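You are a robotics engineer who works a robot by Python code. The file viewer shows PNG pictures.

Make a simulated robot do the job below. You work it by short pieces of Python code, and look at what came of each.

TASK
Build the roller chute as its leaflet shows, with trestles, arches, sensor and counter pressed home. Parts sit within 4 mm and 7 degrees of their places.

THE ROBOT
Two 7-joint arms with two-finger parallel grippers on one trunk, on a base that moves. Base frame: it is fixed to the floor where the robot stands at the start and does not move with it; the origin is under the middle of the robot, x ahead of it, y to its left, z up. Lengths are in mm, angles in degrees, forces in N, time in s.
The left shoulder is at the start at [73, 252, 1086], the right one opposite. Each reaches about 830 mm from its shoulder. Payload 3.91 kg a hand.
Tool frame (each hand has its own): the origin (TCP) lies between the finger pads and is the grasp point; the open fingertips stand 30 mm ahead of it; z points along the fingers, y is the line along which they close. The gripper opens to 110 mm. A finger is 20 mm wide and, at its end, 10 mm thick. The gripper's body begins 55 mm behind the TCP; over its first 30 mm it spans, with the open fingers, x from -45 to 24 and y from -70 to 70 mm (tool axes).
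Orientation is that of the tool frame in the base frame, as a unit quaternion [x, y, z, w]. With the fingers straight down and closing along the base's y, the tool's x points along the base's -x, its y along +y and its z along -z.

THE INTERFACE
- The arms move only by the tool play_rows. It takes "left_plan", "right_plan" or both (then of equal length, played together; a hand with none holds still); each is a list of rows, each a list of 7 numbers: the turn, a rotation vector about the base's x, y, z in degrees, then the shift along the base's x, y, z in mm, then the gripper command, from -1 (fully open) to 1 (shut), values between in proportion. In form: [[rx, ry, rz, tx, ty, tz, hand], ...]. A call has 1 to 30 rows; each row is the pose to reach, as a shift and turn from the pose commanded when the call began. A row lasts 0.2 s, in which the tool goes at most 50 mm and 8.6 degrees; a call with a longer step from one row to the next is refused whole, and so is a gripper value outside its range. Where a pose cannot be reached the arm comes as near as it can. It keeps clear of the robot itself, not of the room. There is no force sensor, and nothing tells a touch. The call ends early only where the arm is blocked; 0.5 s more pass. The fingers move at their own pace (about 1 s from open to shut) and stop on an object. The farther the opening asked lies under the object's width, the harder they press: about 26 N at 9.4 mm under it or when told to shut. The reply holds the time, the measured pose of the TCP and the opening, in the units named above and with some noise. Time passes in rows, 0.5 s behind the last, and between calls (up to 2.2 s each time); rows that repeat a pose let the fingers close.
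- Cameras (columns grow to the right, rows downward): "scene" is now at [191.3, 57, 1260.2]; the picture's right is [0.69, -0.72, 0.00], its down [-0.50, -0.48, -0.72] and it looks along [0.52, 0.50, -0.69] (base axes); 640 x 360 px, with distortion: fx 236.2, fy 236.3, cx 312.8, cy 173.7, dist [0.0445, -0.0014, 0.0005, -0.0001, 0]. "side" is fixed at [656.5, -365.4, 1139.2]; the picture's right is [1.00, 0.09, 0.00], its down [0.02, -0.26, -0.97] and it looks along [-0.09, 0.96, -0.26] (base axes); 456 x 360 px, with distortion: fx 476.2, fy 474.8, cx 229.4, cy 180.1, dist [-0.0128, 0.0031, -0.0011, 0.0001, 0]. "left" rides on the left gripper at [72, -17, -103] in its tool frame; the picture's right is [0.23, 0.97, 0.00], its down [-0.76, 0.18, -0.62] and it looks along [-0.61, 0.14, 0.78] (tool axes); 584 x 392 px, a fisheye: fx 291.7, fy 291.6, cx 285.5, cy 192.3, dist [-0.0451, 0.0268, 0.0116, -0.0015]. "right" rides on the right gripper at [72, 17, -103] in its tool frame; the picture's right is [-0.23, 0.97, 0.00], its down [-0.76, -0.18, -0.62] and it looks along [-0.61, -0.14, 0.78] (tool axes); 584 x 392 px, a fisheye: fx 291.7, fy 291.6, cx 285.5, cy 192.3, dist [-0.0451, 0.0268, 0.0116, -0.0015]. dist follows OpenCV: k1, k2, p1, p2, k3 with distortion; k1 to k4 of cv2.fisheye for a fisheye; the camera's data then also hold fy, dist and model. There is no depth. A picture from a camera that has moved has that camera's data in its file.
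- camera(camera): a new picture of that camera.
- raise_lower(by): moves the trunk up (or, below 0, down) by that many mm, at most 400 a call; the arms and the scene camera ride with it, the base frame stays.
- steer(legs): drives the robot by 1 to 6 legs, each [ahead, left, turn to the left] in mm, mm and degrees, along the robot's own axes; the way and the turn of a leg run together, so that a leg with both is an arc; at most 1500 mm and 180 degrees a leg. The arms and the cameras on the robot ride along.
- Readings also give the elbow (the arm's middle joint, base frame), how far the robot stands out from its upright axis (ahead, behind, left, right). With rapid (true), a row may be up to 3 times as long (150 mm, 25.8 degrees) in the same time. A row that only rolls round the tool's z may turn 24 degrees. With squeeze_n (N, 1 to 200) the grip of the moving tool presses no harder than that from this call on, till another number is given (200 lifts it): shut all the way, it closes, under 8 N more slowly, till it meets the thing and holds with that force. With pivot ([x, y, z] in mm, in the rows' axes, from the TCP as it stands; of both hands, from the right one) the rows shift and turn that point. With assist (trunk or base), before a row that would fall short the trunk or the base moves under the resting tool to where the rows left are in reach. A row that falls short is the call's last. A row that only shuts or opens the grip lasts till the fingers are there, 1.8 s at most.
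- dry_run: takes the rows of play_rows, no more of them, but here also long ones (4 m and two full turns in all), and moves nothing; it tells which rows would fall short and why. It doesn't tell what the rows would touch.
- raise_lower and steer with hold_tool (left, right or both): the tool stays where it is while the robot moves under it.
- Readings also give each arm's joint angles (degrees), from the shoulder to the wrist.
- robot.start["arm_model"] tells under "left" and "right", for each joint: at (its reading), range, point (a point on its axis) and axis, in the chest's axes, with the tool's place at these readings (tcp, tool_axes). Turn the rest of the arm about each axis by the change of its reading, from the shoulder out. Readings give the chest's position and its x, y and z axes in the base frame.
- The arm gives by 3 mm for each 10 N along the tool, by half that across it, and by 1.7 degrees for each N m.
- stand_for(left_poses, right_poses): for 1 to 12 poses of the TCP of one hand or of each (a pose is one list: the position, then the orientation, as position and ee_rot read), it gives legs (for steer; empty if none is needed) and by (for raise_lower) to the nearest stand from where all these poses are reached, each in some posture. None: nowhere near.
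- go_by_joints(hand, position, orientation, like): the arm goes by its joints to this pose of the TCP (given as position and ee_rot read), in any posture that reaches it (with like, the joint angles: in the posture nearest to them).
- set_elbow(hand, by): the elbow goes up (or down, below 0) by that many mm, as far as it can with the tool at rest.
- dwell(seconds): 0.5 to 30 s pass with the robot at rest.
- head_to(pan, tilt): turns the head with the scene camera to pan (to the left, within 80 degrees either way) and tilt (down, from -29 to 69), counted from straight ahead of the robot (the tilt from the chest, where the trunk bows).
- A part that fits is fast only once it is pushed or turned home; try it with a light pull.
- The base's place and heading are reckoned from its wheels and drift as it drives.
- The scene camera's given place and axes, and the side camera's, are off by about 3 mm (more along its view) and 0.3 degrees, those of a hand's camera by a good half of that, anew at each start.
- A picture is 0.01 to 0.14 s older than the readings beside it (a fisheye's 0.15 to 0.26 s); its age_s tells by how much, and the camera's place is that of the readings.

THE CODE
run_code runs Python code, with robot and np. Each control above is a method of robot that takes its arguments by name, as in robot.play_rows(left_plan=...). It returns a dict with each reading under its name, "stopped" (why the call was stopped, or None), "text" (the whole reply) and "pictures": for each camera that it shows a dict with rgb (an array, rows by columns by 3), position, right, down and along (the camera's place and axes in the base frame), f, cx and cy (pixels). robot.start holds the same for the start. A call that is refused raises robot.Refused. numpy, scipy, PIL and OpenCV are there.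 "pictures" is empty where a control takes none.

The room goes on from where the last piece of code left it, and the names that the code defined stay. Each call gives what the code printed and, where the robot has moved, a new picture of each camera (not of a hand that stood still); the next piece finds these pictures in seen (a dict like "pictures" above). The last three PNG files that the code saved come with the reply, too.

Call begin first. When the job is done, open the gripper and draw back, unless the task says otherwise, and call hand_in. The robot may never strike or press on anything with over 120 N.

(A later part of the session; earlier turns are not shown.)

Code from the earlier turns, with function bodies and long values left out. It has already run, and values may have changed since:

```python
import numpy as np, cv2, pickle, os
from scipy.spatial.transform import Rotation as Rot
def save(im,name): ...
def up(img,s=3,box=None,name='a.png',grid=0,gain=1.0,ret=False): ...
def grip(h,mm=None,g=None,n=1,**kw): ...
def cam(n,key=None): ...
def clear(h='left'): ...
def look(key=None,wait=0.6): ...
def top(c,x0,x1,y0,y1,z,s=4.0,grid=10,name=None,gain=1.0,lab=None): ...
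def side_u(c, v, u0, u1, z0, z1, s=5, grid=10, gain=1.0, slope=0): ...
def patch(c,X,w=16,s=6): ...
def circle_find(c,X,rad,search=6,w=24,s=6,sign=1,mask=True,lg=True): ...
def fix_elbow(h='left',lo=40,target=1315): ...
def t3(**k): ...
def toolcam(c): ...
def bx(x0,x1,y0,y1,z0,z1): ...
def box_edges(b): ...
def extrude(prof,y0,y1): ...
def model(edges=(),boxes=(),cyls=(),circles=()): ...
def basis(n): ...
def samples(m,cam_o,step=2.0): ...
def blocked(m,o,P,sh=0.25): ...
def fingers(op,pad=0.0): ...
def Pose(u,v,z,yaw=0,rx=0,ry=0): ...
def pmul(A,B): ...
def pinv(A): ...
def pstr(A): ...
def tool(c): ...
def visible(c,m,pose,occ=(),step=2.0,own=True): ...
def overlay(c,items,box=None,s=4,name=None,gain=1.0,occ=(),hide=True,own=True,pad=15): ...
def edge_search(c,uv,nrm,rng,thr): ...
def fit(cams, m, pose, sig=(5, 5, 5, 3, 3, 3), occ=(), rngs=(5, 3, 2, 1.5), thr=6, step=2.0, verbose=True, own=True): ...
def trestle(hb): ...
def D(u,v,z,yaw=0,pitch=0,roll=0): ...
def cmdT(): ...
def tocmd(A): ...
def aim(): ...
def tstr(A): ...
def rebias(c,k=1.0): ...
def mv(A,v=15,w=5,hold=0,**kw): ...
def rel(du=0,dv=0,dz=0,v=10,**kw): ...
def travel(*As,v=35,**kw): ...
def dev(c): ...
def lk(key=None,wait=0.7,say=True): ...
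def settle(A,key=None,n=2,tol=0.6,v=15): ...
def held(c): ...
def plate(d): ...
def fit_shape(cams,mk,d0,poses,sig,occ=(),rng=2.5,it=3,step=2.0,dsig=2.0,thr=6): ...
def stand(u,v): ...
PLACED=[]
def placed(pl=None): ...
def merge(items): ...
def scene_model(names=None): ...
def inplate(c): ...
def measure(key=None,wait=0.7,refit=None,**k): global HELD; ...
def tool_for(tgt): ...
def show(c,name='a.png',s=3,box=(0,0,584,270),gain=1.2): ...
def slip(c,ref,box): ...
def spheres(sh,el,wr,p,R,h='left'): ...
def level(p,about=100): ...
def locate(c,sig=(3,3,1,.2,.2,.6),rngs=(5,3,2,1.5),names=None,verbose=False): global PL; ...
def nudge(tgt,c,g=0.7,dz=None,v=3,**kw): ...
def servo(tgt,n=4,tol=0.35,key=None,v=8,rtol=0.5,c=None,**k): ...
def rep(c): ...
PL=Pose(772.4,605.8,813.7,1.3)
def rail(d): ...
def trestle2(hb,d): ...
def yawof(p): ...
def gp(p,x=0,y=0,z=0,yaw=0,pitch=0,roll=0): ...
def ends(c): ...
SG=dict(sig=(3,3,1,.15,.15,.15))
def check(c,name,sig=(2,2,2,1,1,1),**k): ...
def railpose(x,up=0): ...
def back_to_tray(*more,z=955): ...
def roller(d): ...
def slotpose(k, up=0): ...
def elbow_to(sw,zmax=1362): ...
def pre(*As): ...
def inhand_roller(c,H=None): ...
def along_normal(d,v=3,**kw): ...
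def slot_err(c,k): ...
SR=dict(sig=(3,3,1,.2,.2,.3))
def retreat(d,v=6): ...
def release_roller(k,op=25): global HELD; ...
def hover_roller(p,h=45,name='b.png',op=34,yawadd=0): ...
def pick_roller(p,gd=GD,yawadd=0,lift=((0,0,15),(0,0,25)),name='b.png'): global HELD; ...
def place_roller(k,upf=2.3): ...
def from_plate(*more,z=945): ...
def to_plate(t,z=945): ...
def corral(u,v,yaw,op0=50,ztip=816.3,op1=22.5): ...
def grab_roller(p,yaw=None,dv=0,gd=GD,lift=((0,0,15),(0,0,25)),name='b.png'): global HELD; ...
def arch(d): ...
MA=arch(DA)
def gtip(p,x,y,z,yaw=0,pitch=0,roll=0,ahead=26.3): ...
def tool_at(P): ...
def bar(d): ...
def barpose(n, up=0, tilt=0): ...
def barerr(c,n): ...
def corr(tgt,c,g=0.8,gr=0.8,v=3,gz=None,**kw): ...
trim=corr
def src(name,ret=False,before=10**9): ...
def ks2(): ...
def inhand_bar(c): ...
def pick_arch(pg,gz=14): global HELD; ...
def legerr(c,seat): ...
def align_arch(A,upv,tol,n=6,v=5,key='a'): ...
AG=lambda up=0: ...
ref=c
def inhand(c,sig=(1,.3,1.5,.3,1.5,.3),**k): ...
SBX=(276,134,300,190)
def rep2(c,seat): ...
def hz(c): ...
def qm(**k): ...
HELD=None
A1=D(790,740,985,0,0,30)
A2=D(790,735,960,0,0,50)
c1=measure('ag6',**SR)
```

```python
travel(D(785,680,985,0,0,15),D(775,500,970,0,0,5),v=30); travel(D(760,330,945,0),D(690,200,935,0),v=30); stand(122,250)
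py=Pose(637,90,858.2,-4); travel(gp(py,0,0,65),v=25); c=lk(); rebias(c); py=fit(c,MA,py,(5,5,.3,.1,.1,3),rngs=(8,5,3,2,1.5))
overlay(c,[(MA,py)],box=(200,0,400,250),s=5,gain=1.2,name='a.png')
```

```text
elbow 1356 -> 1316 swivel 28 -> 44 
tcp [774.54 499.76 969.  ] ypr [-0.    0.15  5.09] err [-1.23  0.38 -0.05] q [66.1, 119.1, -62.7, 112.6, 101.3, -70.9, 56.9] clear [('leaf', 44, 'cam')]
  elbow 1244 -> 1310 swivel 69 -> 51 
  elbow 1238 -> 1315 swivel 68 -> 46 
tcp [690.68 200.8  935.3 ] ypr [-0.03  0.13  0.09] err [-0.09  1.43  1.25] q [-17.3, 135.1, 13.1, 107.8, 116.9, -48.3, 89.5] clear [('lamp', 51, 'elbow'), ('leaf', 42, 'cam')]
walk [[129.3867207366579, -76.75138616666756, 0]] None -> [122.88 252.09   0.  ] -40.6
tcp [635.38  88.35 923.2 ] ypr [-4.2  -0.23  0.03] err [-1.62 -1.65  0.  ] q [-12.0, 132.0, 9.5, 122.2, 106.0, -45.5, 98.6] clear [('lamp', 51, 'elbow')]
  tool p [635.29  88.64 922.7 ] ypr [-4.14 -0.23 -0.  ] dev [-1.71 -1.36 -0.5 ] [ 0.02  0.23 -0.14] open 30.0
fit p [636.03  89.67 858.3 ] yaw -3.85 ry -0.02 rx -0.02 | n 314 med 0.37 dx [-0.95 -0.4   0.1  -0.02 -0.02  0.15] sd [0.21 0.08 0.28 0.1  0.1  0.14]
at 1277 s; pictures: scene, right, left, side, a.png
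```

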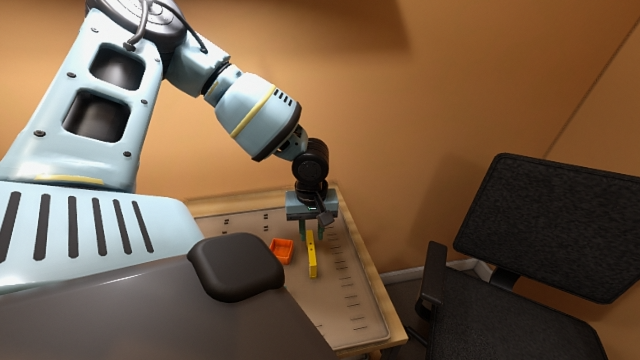

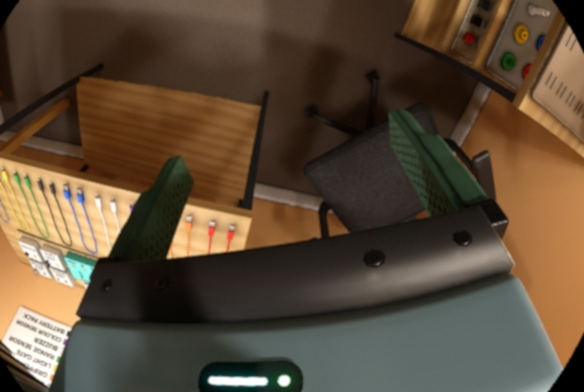

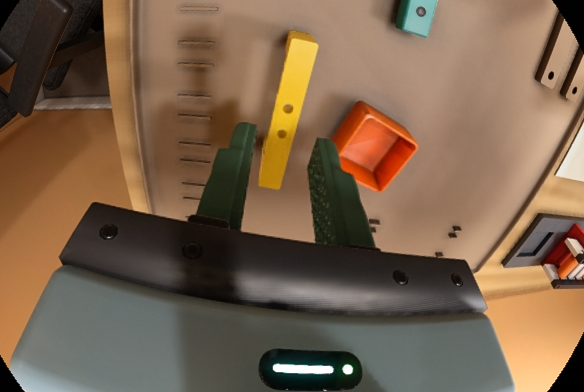

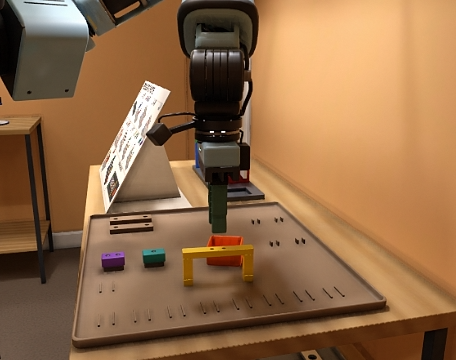

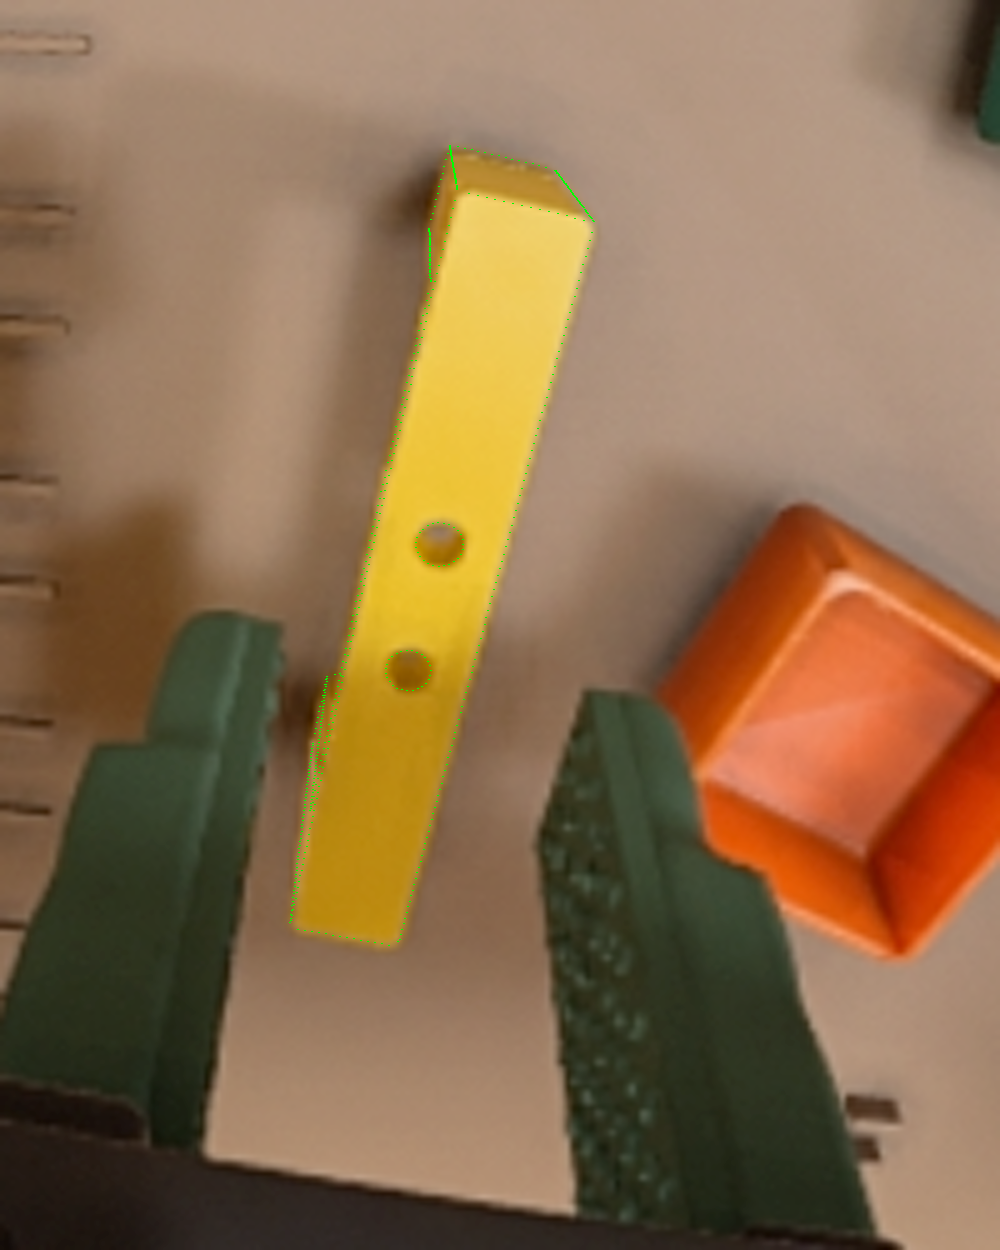

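```python
c=pick_arch(py)
h=HELD[1]; print([np.round(h[1].apply([s*46.1,0,-55])+h[0],2) for s in(-1,1)])
```

```text
settled p [636.5   90.24 896.41] ypr [-4.02  0.22  0.07] dev [0.49 0.56 0.11] [ 0.08 -0.21 -0.16] n 0
fit p [636.69  90.59 858.42] yaw -3.85 ry -0.03 rx -0.05 | n 315 med 0.35 dx [ 0.6   0.96  0.12 -0.04 -0.01  0.  ] sd [0.22 0.08 0.27 0.1  0.1  0.13]
  settled p [635.96  90.27 871.24] ypr [-3.9   0.1  -0.21] dev [-0.72 -0.33 -1.17] [-0.16 -0.06 -0.06] n 1
fit p [634.88  89.92 858.38] yaw -3.89 ry -0.06 rx -0.09 | n 278 med 0.45 dx [-1.76 -0.79 -0.03 -0.04 -0.03 -0.05] sd [0.21 0.08 0.27 0.09 0.1  0.12]
p [ 1.08 -0.38 12.86] yaw 179.99 ry -0.04 rx -179.88
left opening 15.0 pos [572.9, 291.8, 870.6] 
  tool p [636.38  90.77 906.31] ypr [-3.85  0.07 -0.24] dev [ 0.06  0.33 -0.52] [-0.11 -0.    0.03] open 14.9
fit p [635.19  90.81 893.5 ] yaw -4.04 ry -0.56 rx -0.61 | n 290 med 0.38 dx [-0.14  0.01  0.06 -0.37 -0.49 -0.19] sd [0.18 0.12 0.44 0.35 0.29 0.19]
in hand p [ 1.21  0.01 12.8 ] yaw -179.81 ry 0.49 rx 179.63
[array([46.84, -0.19, 68.19]), array([-45.35,  -0.5 ,  67.41])]
at 1285 s; pictures: scene, left, side, a.png
```

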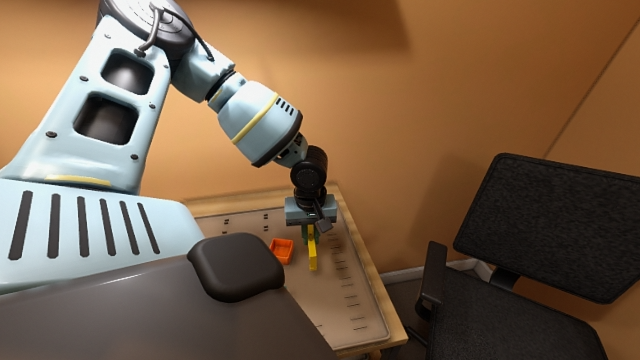

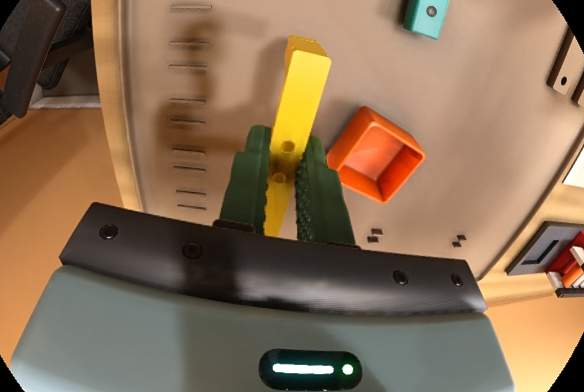

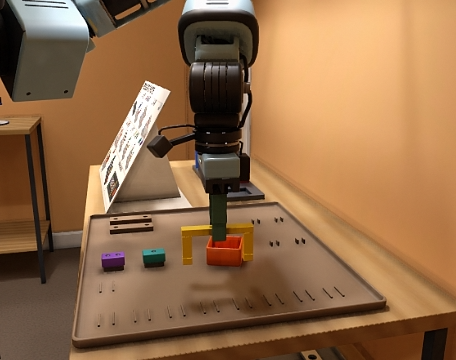

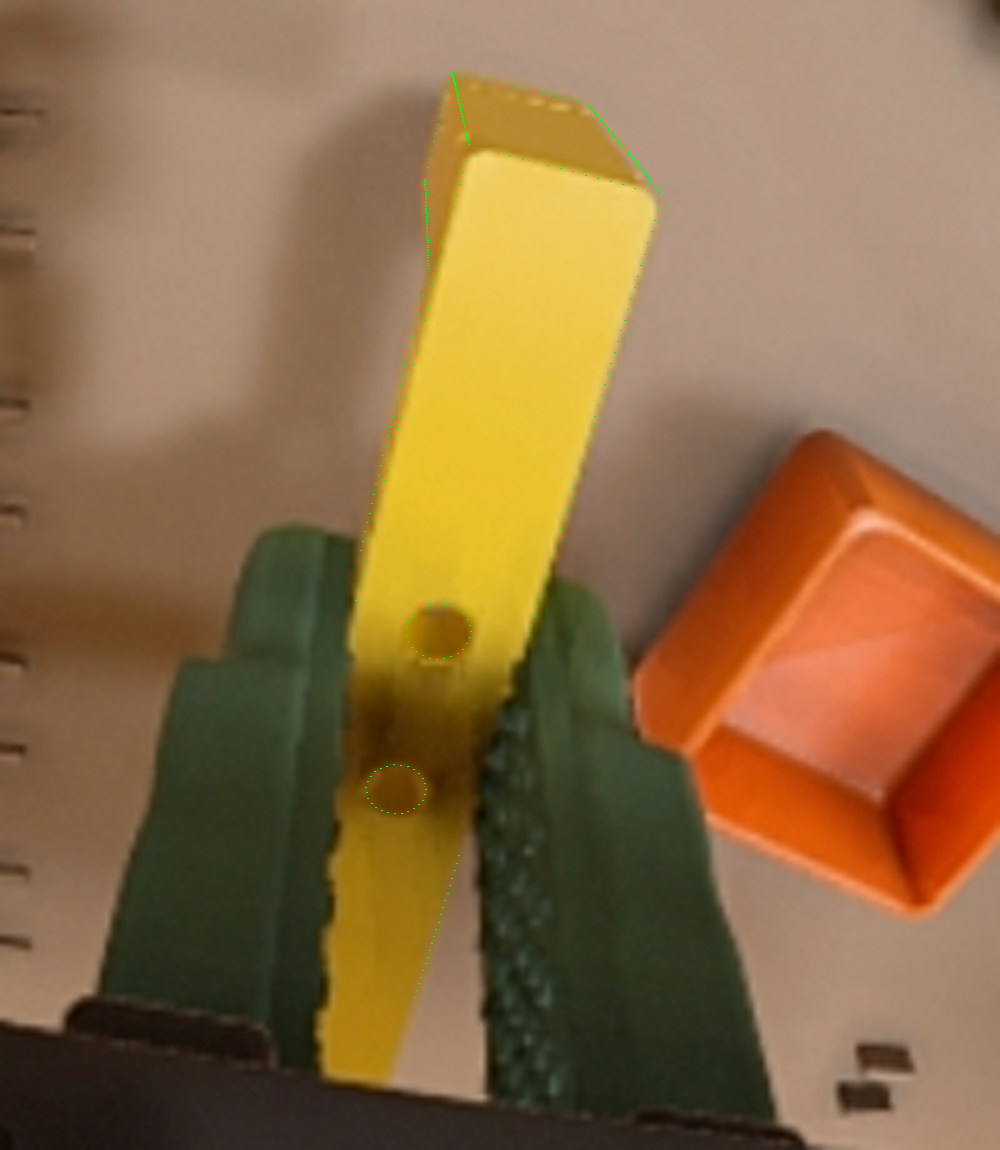

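```python
R_=Rot.from_euler('ZYX',[-179.8,0.25,179.75],degrees=True); HELD=(MA,(np.array([0.8,-0.3,67.85])-R_.apply([0,0,-55]),R_))
travel(D(690,110,940,0),v=25); stand(122,401)
AY=lambda up=0: Pose(0,0,109+up)
travel(D(765,380,965,1),tool_for(pmul(AY(34),Pose(0,-22,0))),v=28)
c=look(); locate(c,sig=(5,5,1,.2,.2,.6),rngs=(8,5,3,2),verbose=True); c=measure('ay0',**SG); rr=check(c,'red',sig=(1,1,.5,.3,.3,.3),rngs=(2,1.5),step=1.2); print(clear())
show(c,box=(180,0,460,250),s=5,gain=1.3)
```

```text
tcp [690.26 110.05 940.2 ] ypr [ 0.21 -0.15 -0.21] err [-2.55 -1.38 -0.01] q [-5.2, 125.1, 4.4, 116.0, 108.9, -51.9, 90.2] clear [('lamp', 61, 'elbow')]
walk [[-128.96001759873312, 74.90642521215311, 0]] None -> [117.77 393.36   0.  ] -40.6
tcp [772.09 587.69 968.  ] ypr [ 1.97 -0.2   0.15] err [-0.5   0.81 -1.12] q [55.4, 132.4, -73.6, 108.4, 121.0, -51.7, 32.5] clear [('lamp', 59, 'elbow'), ('leaf', 39, 'cam')]
fit p [769.11 605.71 812.55] yaw 1.63 ry -0.05 rx -0.03 | n 1906 med 0.42 dx [-1.64 -2.96 -0.62 -0.03 -0.05 -0.02] sd [0.12 0.13 0.22 0.09 0.1  0.05]
  part in plate: p [  0.71 -18.98 142.46] yaw 0.22 ry -0.12 rx 0.07 | plate [769.  606.2 812.8] 1.57 | cmd z 969.1 open 14.9
   red p [-0.02  0.13  0.01] yaw -0.00 ry -0.02 rx -0.03 | off [-0.02  0.13  0.01]
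{'lamp': (78, 'elbow'), 'leaflet': (46, 'cam'), 'stand': (120, 'finger'), 'wall': (118, 'fore')}
at 1296 s; pictures: scene, right, left, side, a.png
```

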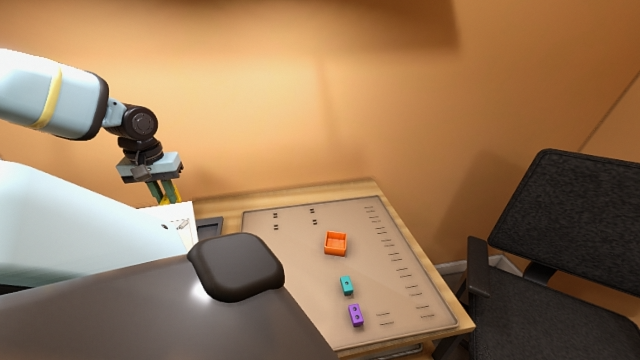

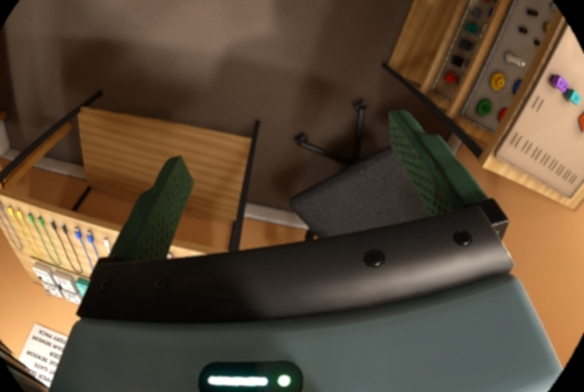

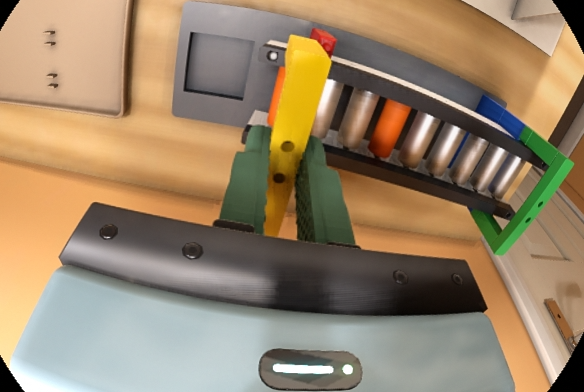

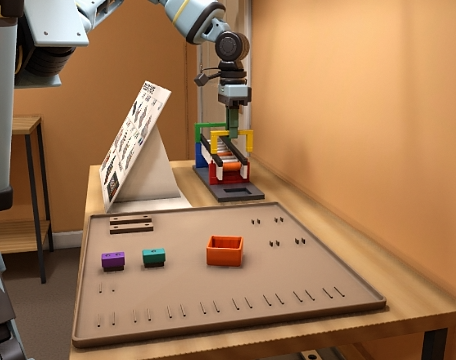

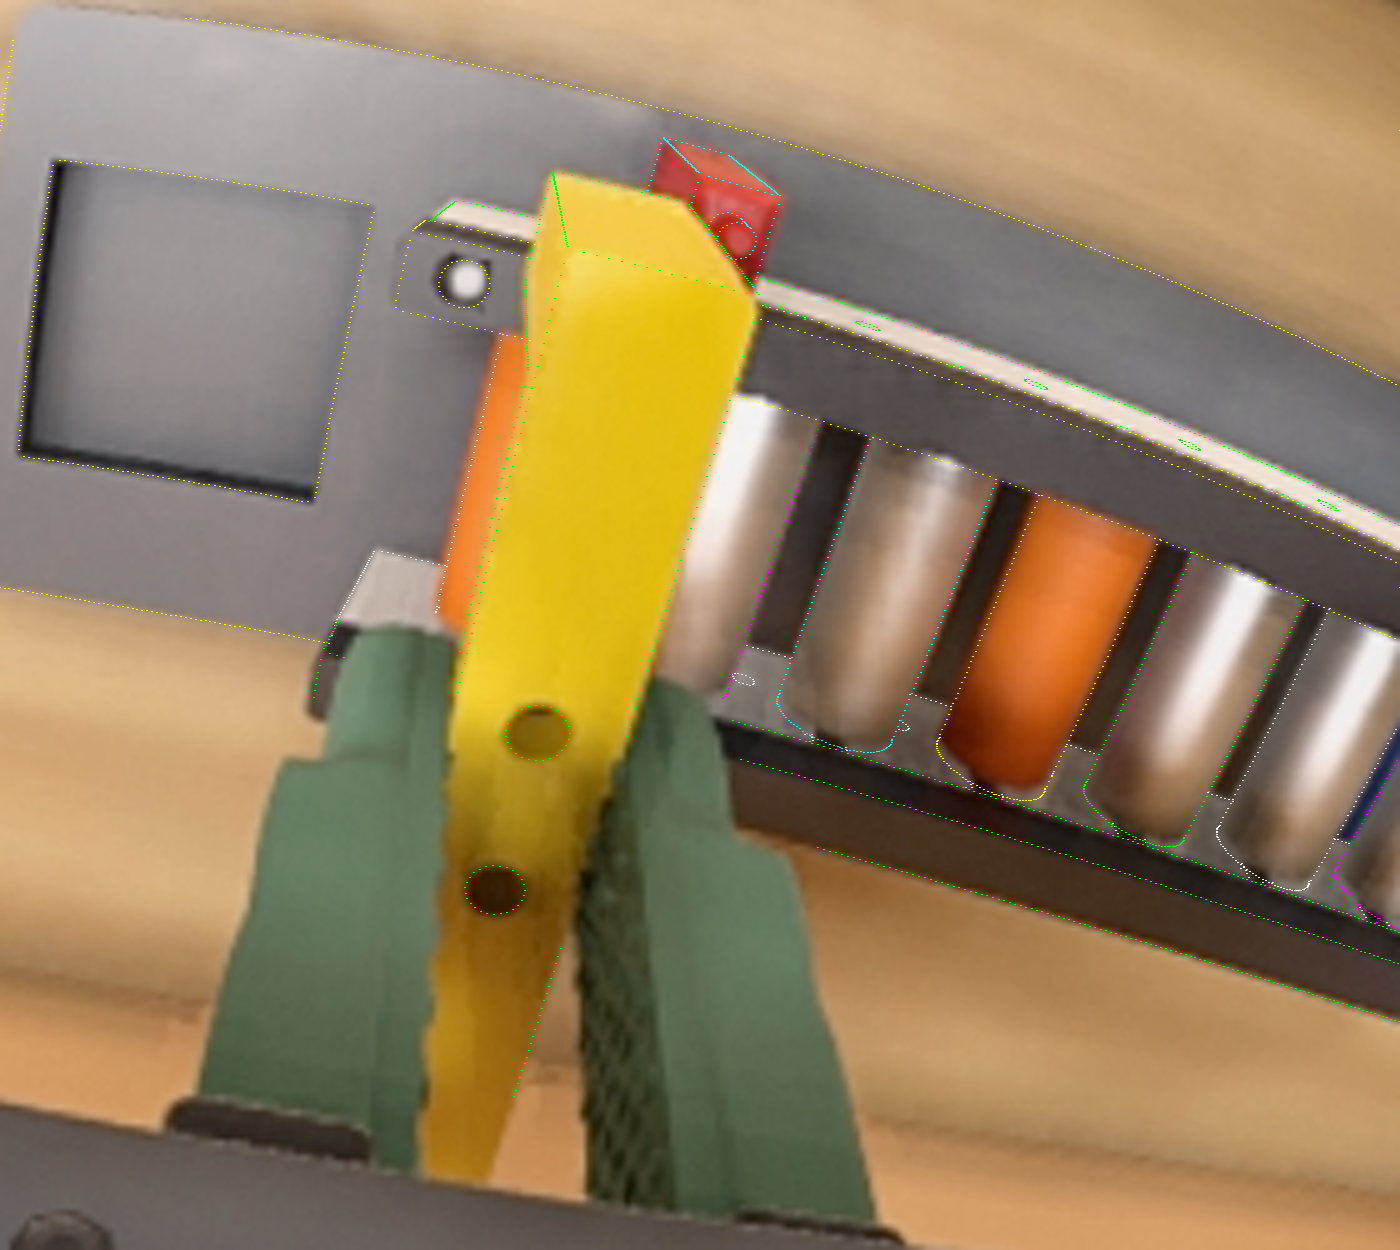

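```python
AY=lambda up=0: Pose(0,0.2,109+up)
c=align_arch(AY,25,0.7,n=3); c=align_arch(AY,12.5,0.3,v=3,key='ay1'); ref=c; inhand(c); SBX=(276,134,300,190)
for upv in(9.5,7,5):
    trim(AY(upv),c,g=0.5,gr=0.3,gz=0.9,v=1.5); c=qm(); rebias(c); L=legerr(c,AY(0))
    if L[0][2]>upv+1.8: print('held up'); break
else:
    for i in range(5): rel(dz=-1,v=1); c=qm()
show(c,box=(220,0,400,200),s=6,gain=1.3)
```

```text
part in plate: p [  0.22   1.11 135.07] yaw -0.32 ry 0.03 rx -0.07 | plate [769.7 606.3 812.1] 1.63 | cmd z 960.6 open 14.9
   near leg [ 0.18  1.1  26.09]  far leg [ 0.18  0.6  26.04] rx -0.07
  part in plate: p [ -0.09  -0.05 133.73] yaw 0.16 ry -0.04 rx -0.05 | plate [769.1 606.9 812.9] 1.63 | cmd z 959.9 open 14.9
   near leg [-0.05 -0.43 24.7 ]  far leg [-0.05 -0.16 24.77] rx -0.05
  part in plate: p [  0.08  -0.03 121.36] yaw -0.30 ry 0.02 rx -0.07 | plate [769.5 607.3 813.3] 1.61 | cmd z 947.6 open 14.9
   near leg [ 0.06 -0.05 12.37]  far leg [ 0.06 -0.54 12.34] rx -0.07
  part in plate: p [  0.15   0.23 121.38] yaw 0.19 ry 0.02 rx -0.08 | plate [769.4 606.3 813. ] 1.59 | cmd z 947.7 open 14.9
   near leg [ 0.13 -0.2  12.4 ]  far leg [ 0.13  0.1  12.36] rx -0.08
   in-hand change [-0.01 -0.05  0.42] [-0.13  0.16 -0.02]
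  cmd z 945.1 tcp z 944.6  part [ -0.44   0.35 119.44] plate z 812.3 slip [0. 0.]
   near leg [-0.4   0.06 10.4 ]  far leg [-0.4   0.35 10.48] rx 0.06
  cmd z 942.0 tcp z 942.0  part [ -0.33   0.3  115.94] plate z 813.2 slip [ 0.   -0.25]
   near leg [-0.37 -0.08  6.97]  far leg [-0.37  0.25  6.92] rx -0.01
  cmd z 940.3 tcp z 940.4  part [ -0.38   0.39 114.16] plate z 813.4 slip [ 0.   -0.25]
   near leg [-0.41  0.06  5.18]  far leg [-0.41  0.29  5.14] rx -0.01
  cmd z 939.3 tcp z 939.0  part [ -0.37   0.61 113.19] plate z 812.9 slip [ 0.   -0.25]
  cmd z 938.3 tcp z 937.0  part [ -0.4    0.48 111.7 ] plate z 812.5 slip [-0.25 -0.25]
  cmd z 937.3 tcp z 937.0  part [ -0.48   0.57 111.88] plate z 812.3 slip [-0.25 -0.5 ]
  cmd z 936.3 tcp z 937.1  part [ -0.53   0.46 111.88] plate z 812.3 slip [-0.25 -0.5 ]
  cmd z 935.3 tcp z 937.0  part [ -0.52   0.53 111.87] plate z 812.3 slip [-0.25 -0.5 ]
at 1311 s; pictures: scene, left, side, a.png
```

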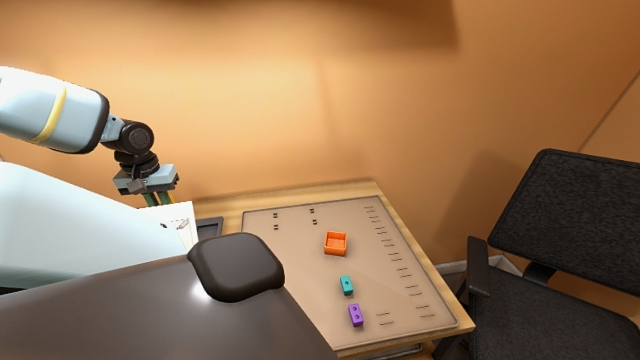

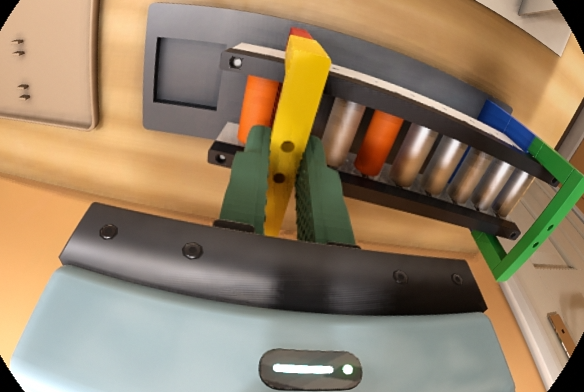

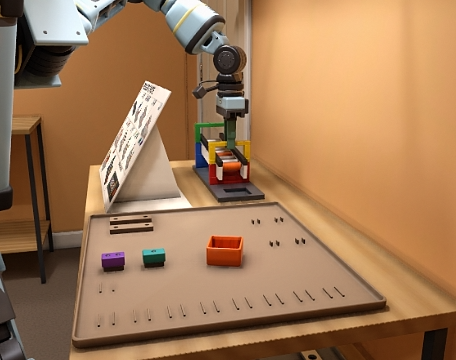

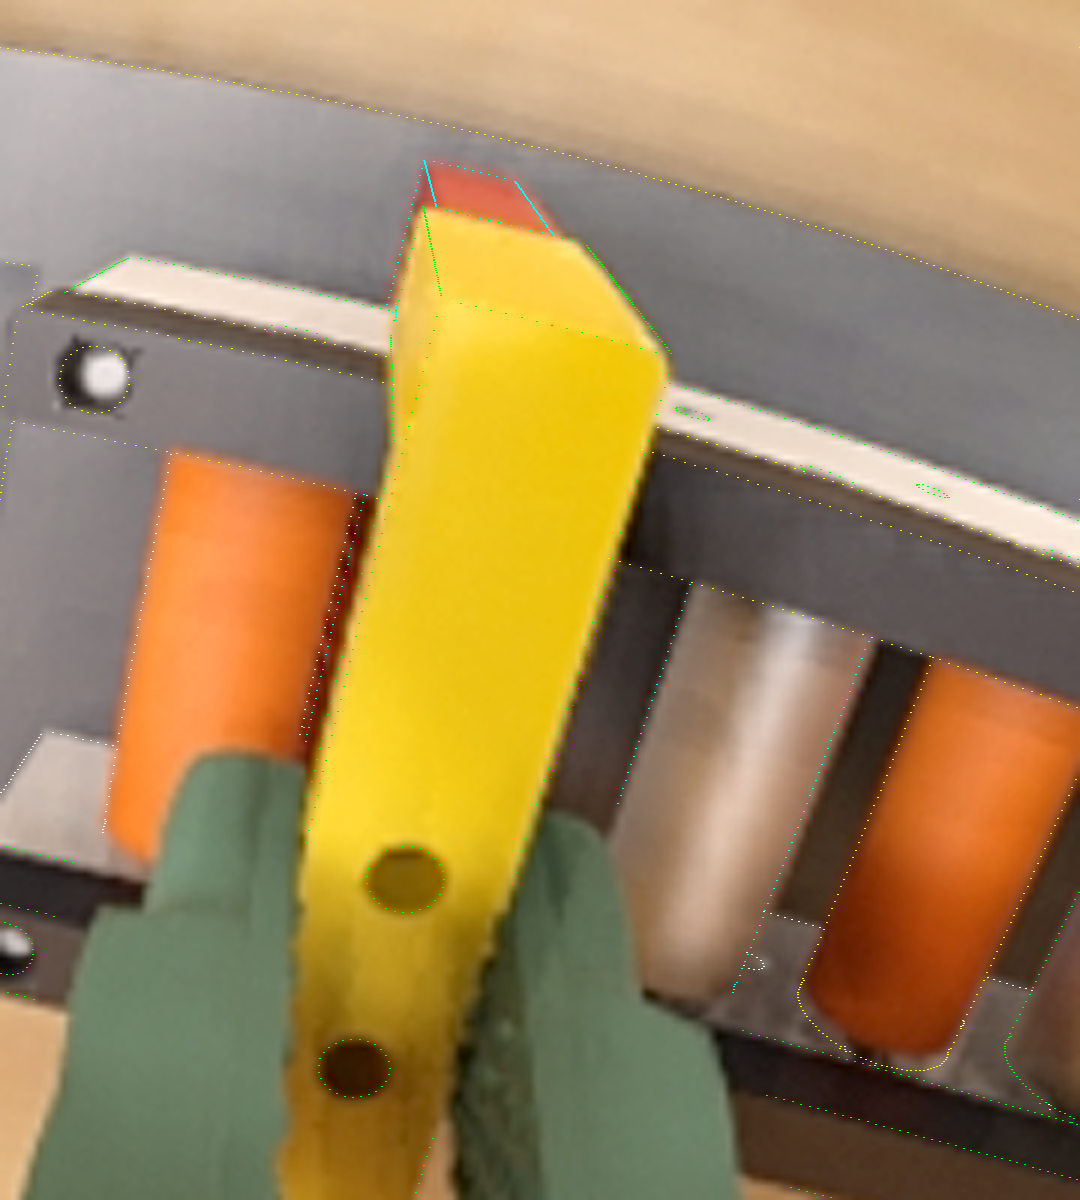

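```python
s0=cam('side')
for i in range(6):
    rel(dz=-2,v=1,lag=25); c=qm()
s1=cam('side'); save(np.hstack([up(k,10,(195,115,270,195),ret=True,gain=1.3) for k in (s0,s1)]),'b.png')
```

```text
cmd z 933.3 tcp z 937.0  part [ -0.52   0.52 111.86] plate z 812.3 slip [-0.25 -0.5 ]
  cmd z 931.3 tcp z 937.0  part [ -0.46   0.54 111.86] plate z 812.3 slip [-0.25 -0.5 ]
  cmd z 929.3 tcp z 937.0  part [ -0.46   0.54 111.86] plate z 812.3 slip [-0.25 -0.5 ]
  cmd z 927.3 tcp z 937.0  part [ -0.45   0.53 111.85] plate z 812.3 slip [-0.25 -0.5 ]
  cmd z 925.3 tcp z 937.2  part [ -0.43   0.51 111.46] plate z 812.9 slip [0. 0.]
  cmd z 923.3 tcp z 934.9  part [ -0.21   0.62 109.7 ] plate z 812.4 slip [-0.25  1.75]
at 1318 s; pictures: scene, side, b.png
```

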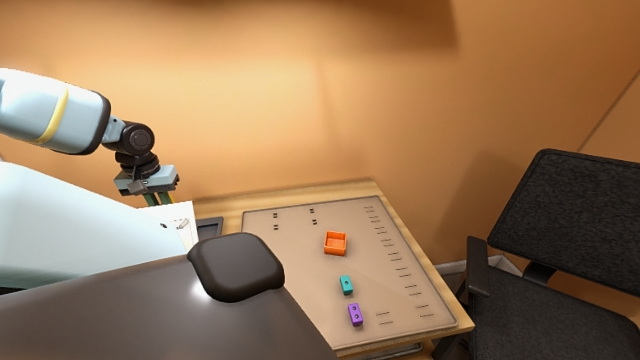

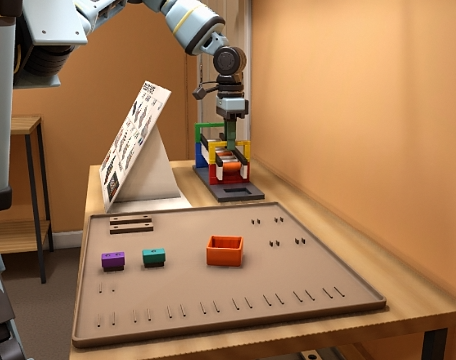

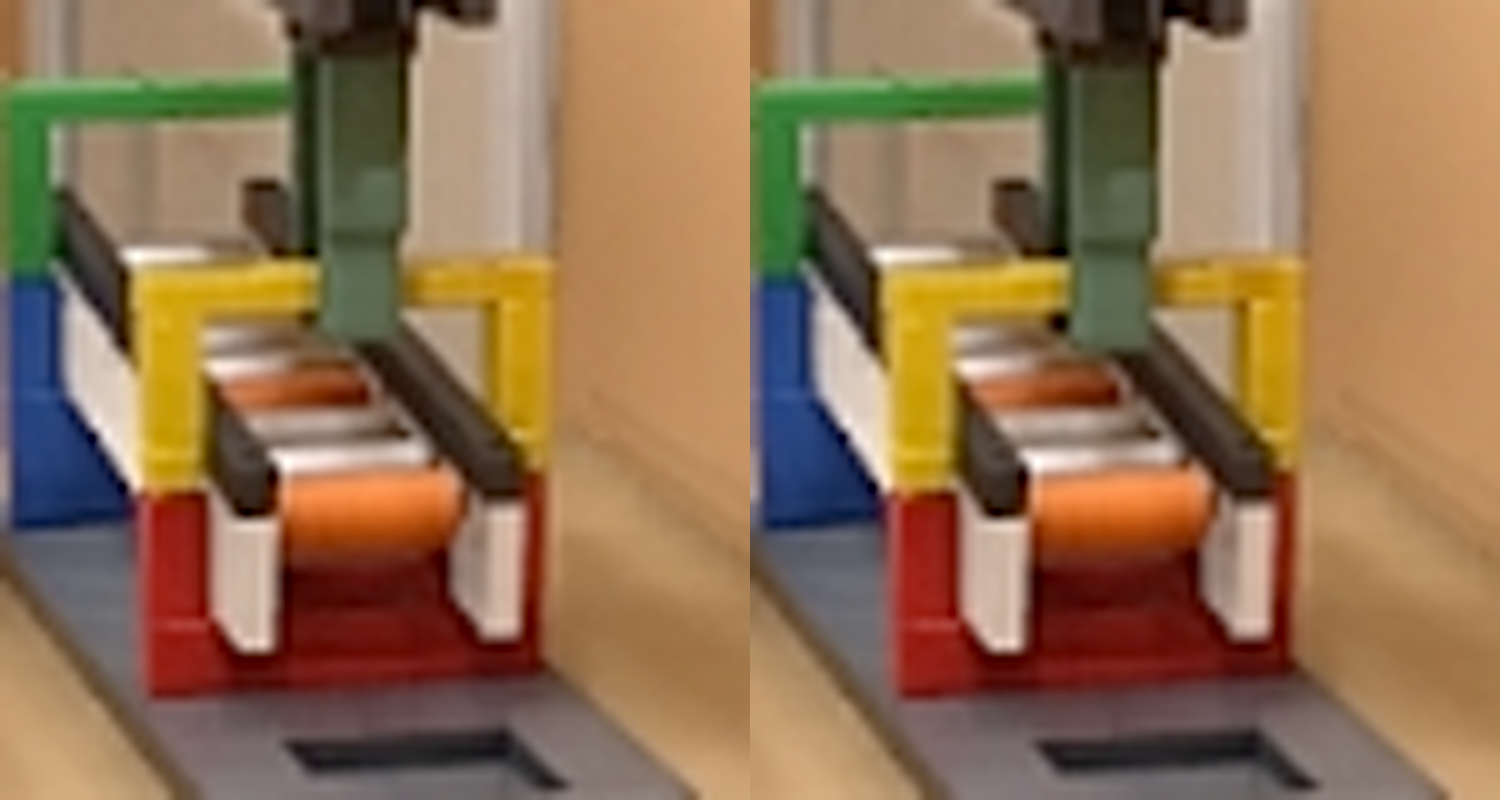

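```python
ref=c
rel(dz=11.7,v=3,lag=25); c=qm()
for i in range(5): rel(dz=0.7,v=0.7); c=qm()
s2=cam('side'); save(np.hstack([up(k,10,(195,115,270,195),ret=True,gain=1.3) for k in (s1,s2)]),'b.png')
```

```text
cmd z 935.0 tcp z 934.9  part [ -0.21   0.58 109.59] plate z 812.5 slip [0. 0.]
  cmd z 935.7 tcp z 935.0  part [ -0.18   0.59 109.59] plate z 812.5 slip [0. 0.]
  cmd z 936.4 tcp z 935.0  part [ -0.18   0.6  109.61] plate z 812.5 slip [0. 0.]
  cmd z 937.1 tcp z 935.5  part [ -0.17   0.51 109.55] plate z 813.1 slip [0. 0.]
  cmd z 937.8 tcp z 935.5  part [ -0.18   0.6  109.62] plate z 813.0 slip [0. 0.]
  cmd z 938.5 tcp z 939.3  part [  0.25   0.41 112.9 ] plate z 813.6 slip [0. 0.]
at 1324 s; pictures: scene, left, side, b.png
```

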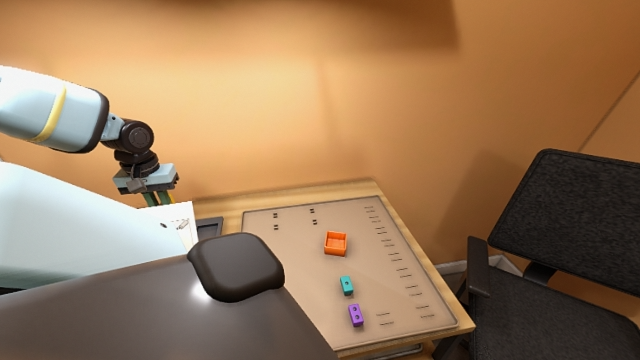

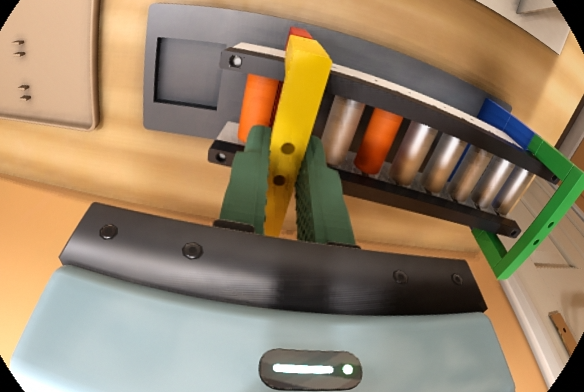

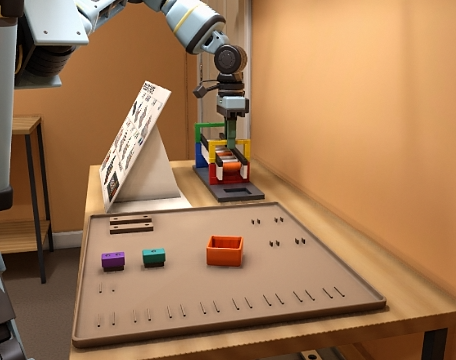

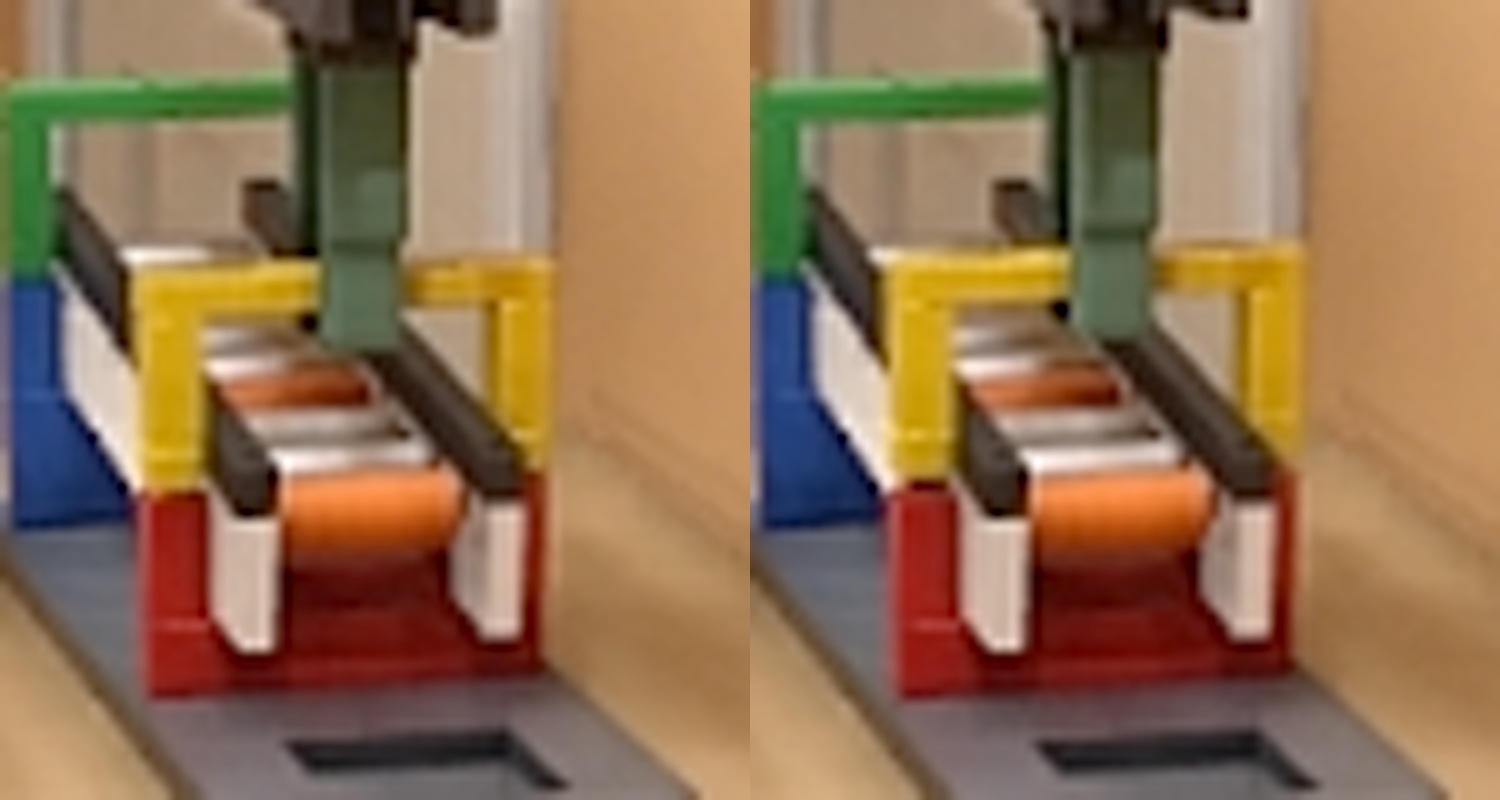

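```python
HELD=(MA,(HELD[1][0]-[0,0,2.25],HELD[1][1]))
rel(dz=-4,v=1.5); c=qm(); zc=cmdT()[0][2]
def light_pull(op=22,h=4,n=2.5,box=None):
    global ref
    grip('left',op,n=2); grip('left',g=1,n=8,squeeze_n=n); c0=look(); s0=cam('side')
    rel(dz=h,v=1); c1=look(); s1=cam('side'); print('  opening',c0['open'],c1['open'],'rise %.1f'%(c1['P'][2]-c0['P'][2]),'slip',slip(c1,c0,box or SBX))
    return c0,c1,s0,s1
c0,c1,s0,s1=light_pull()
save(np.hstack([up(k,10,(195,115,270,195),ret=True,gain=1.3) for k in (s0,s1)]),'b.png')
```

```text
cmd z 934.5 tcp z 935.3  part [  0.03   0.57 112.04] plate z 812.6 slip [0. 0.]
left opening 22.0 pos [532.4, 824.7, 935.1] 
left opening 15.6 pos [532.5, 824.7, 935.1] 
  opening 15.6 15.6 rise 3.4 slip (array([0., 0.]), 1.0)
at 1331 s; pictures: scene, side, b.png
```

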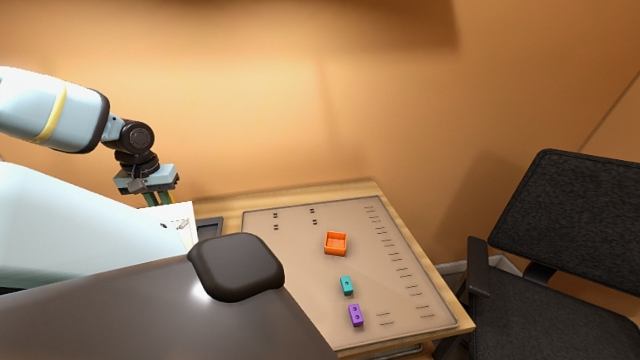

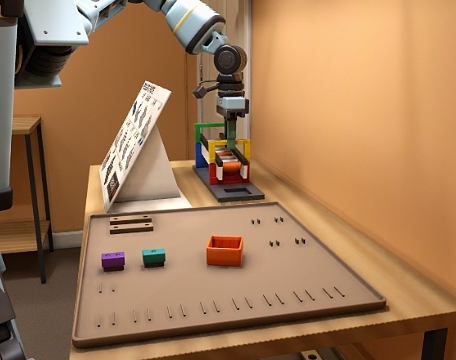

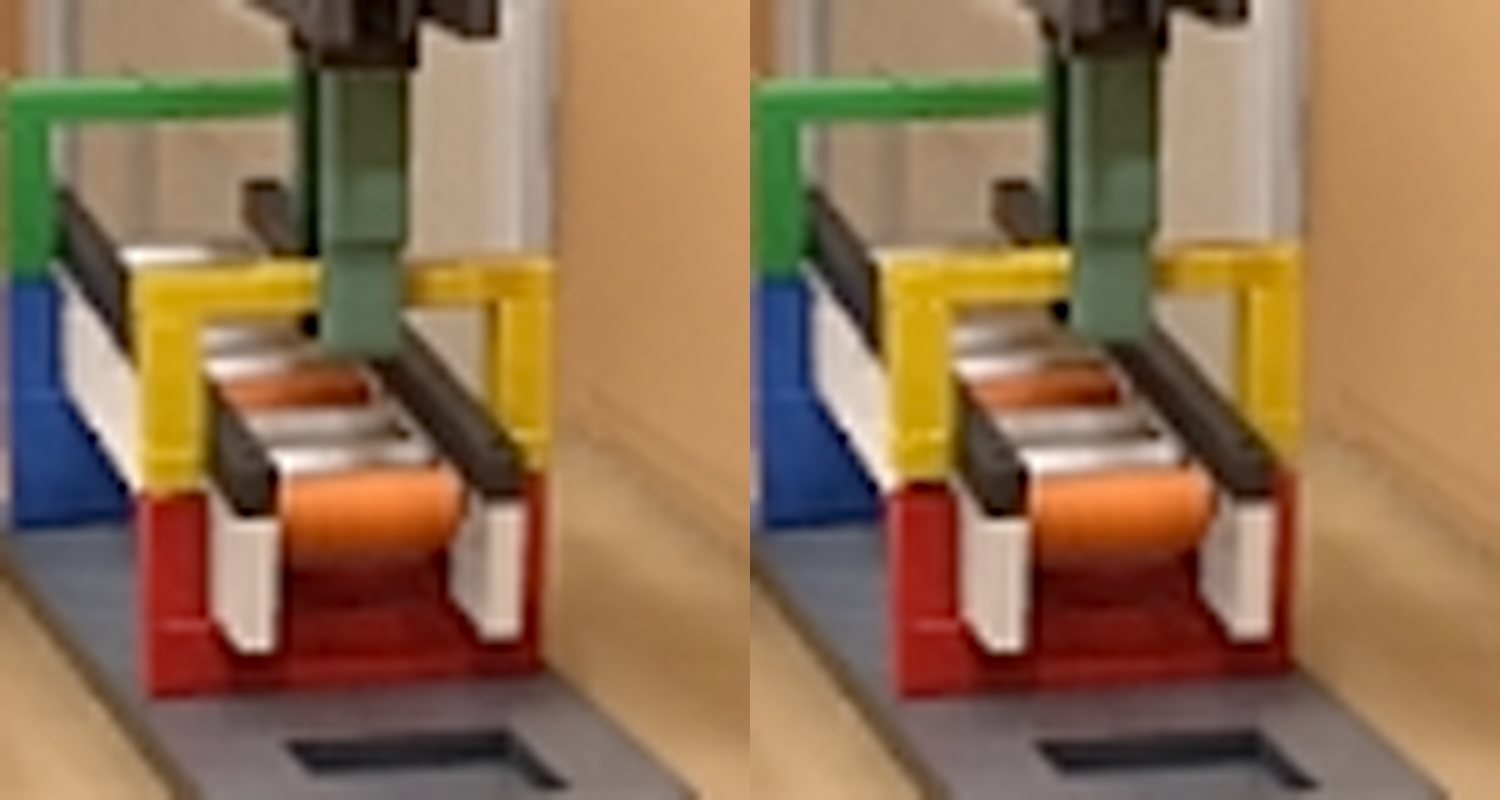

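```python
rel(dz=-3.6,v=1.5); grip('left',g=1,n=3,squeeze_n=200); ref=look(); c=qm()
for dz in(-4,-4,-2.7): rel(dz=dz,v=1.5,lag=25,hold=3); c=qm()
rel(dz=10.3,v=2,lag=25); c=qm()
c0,c1,s0,s1=light_pull()
save(np.hstack([up(k,10,(195,115,270,195),ret=True,gain=1.3) for k in (s0,s1)]),'b.png')
```

```text
left opening 14.9 pos [532.0, 824.3, 934.2] 
  cmd z 934.9 tcp z 935.0  part [ -0.41   0.08 111.06] plate z 813.3 slip [0. 0.]
  cmd z 930.9 tcp z 934.9  part [ -0.21   0.29 111.05] plate z 813.3 slip [0. 0.]
  cmd z 926.9 tcp z 934.9  part [ -0.17   0.35 110.96] plate z 813.3 slip [0.   0.25]
  cmd z 924.2 tcp z 933.6  part [  0.06   0.55 110.54] plate z 812.5 slip [0.  0.5]
  cmd z 934.5 tcp z 933.7  part [ -0.02   0.19 110.8 ] plate z 812.3 slip [0.  0.5]
left opening 22.2 pos [532.3, 824.3, 934.3] 
left opening 16.0 pos [531.5, 824.3, 933.1] 
  opening 16.0 16.0 rise 2.6 slip (array([ 0.25, -4.75]), 0.98)
at 1347 s; pictures: scene, side, b.png
```

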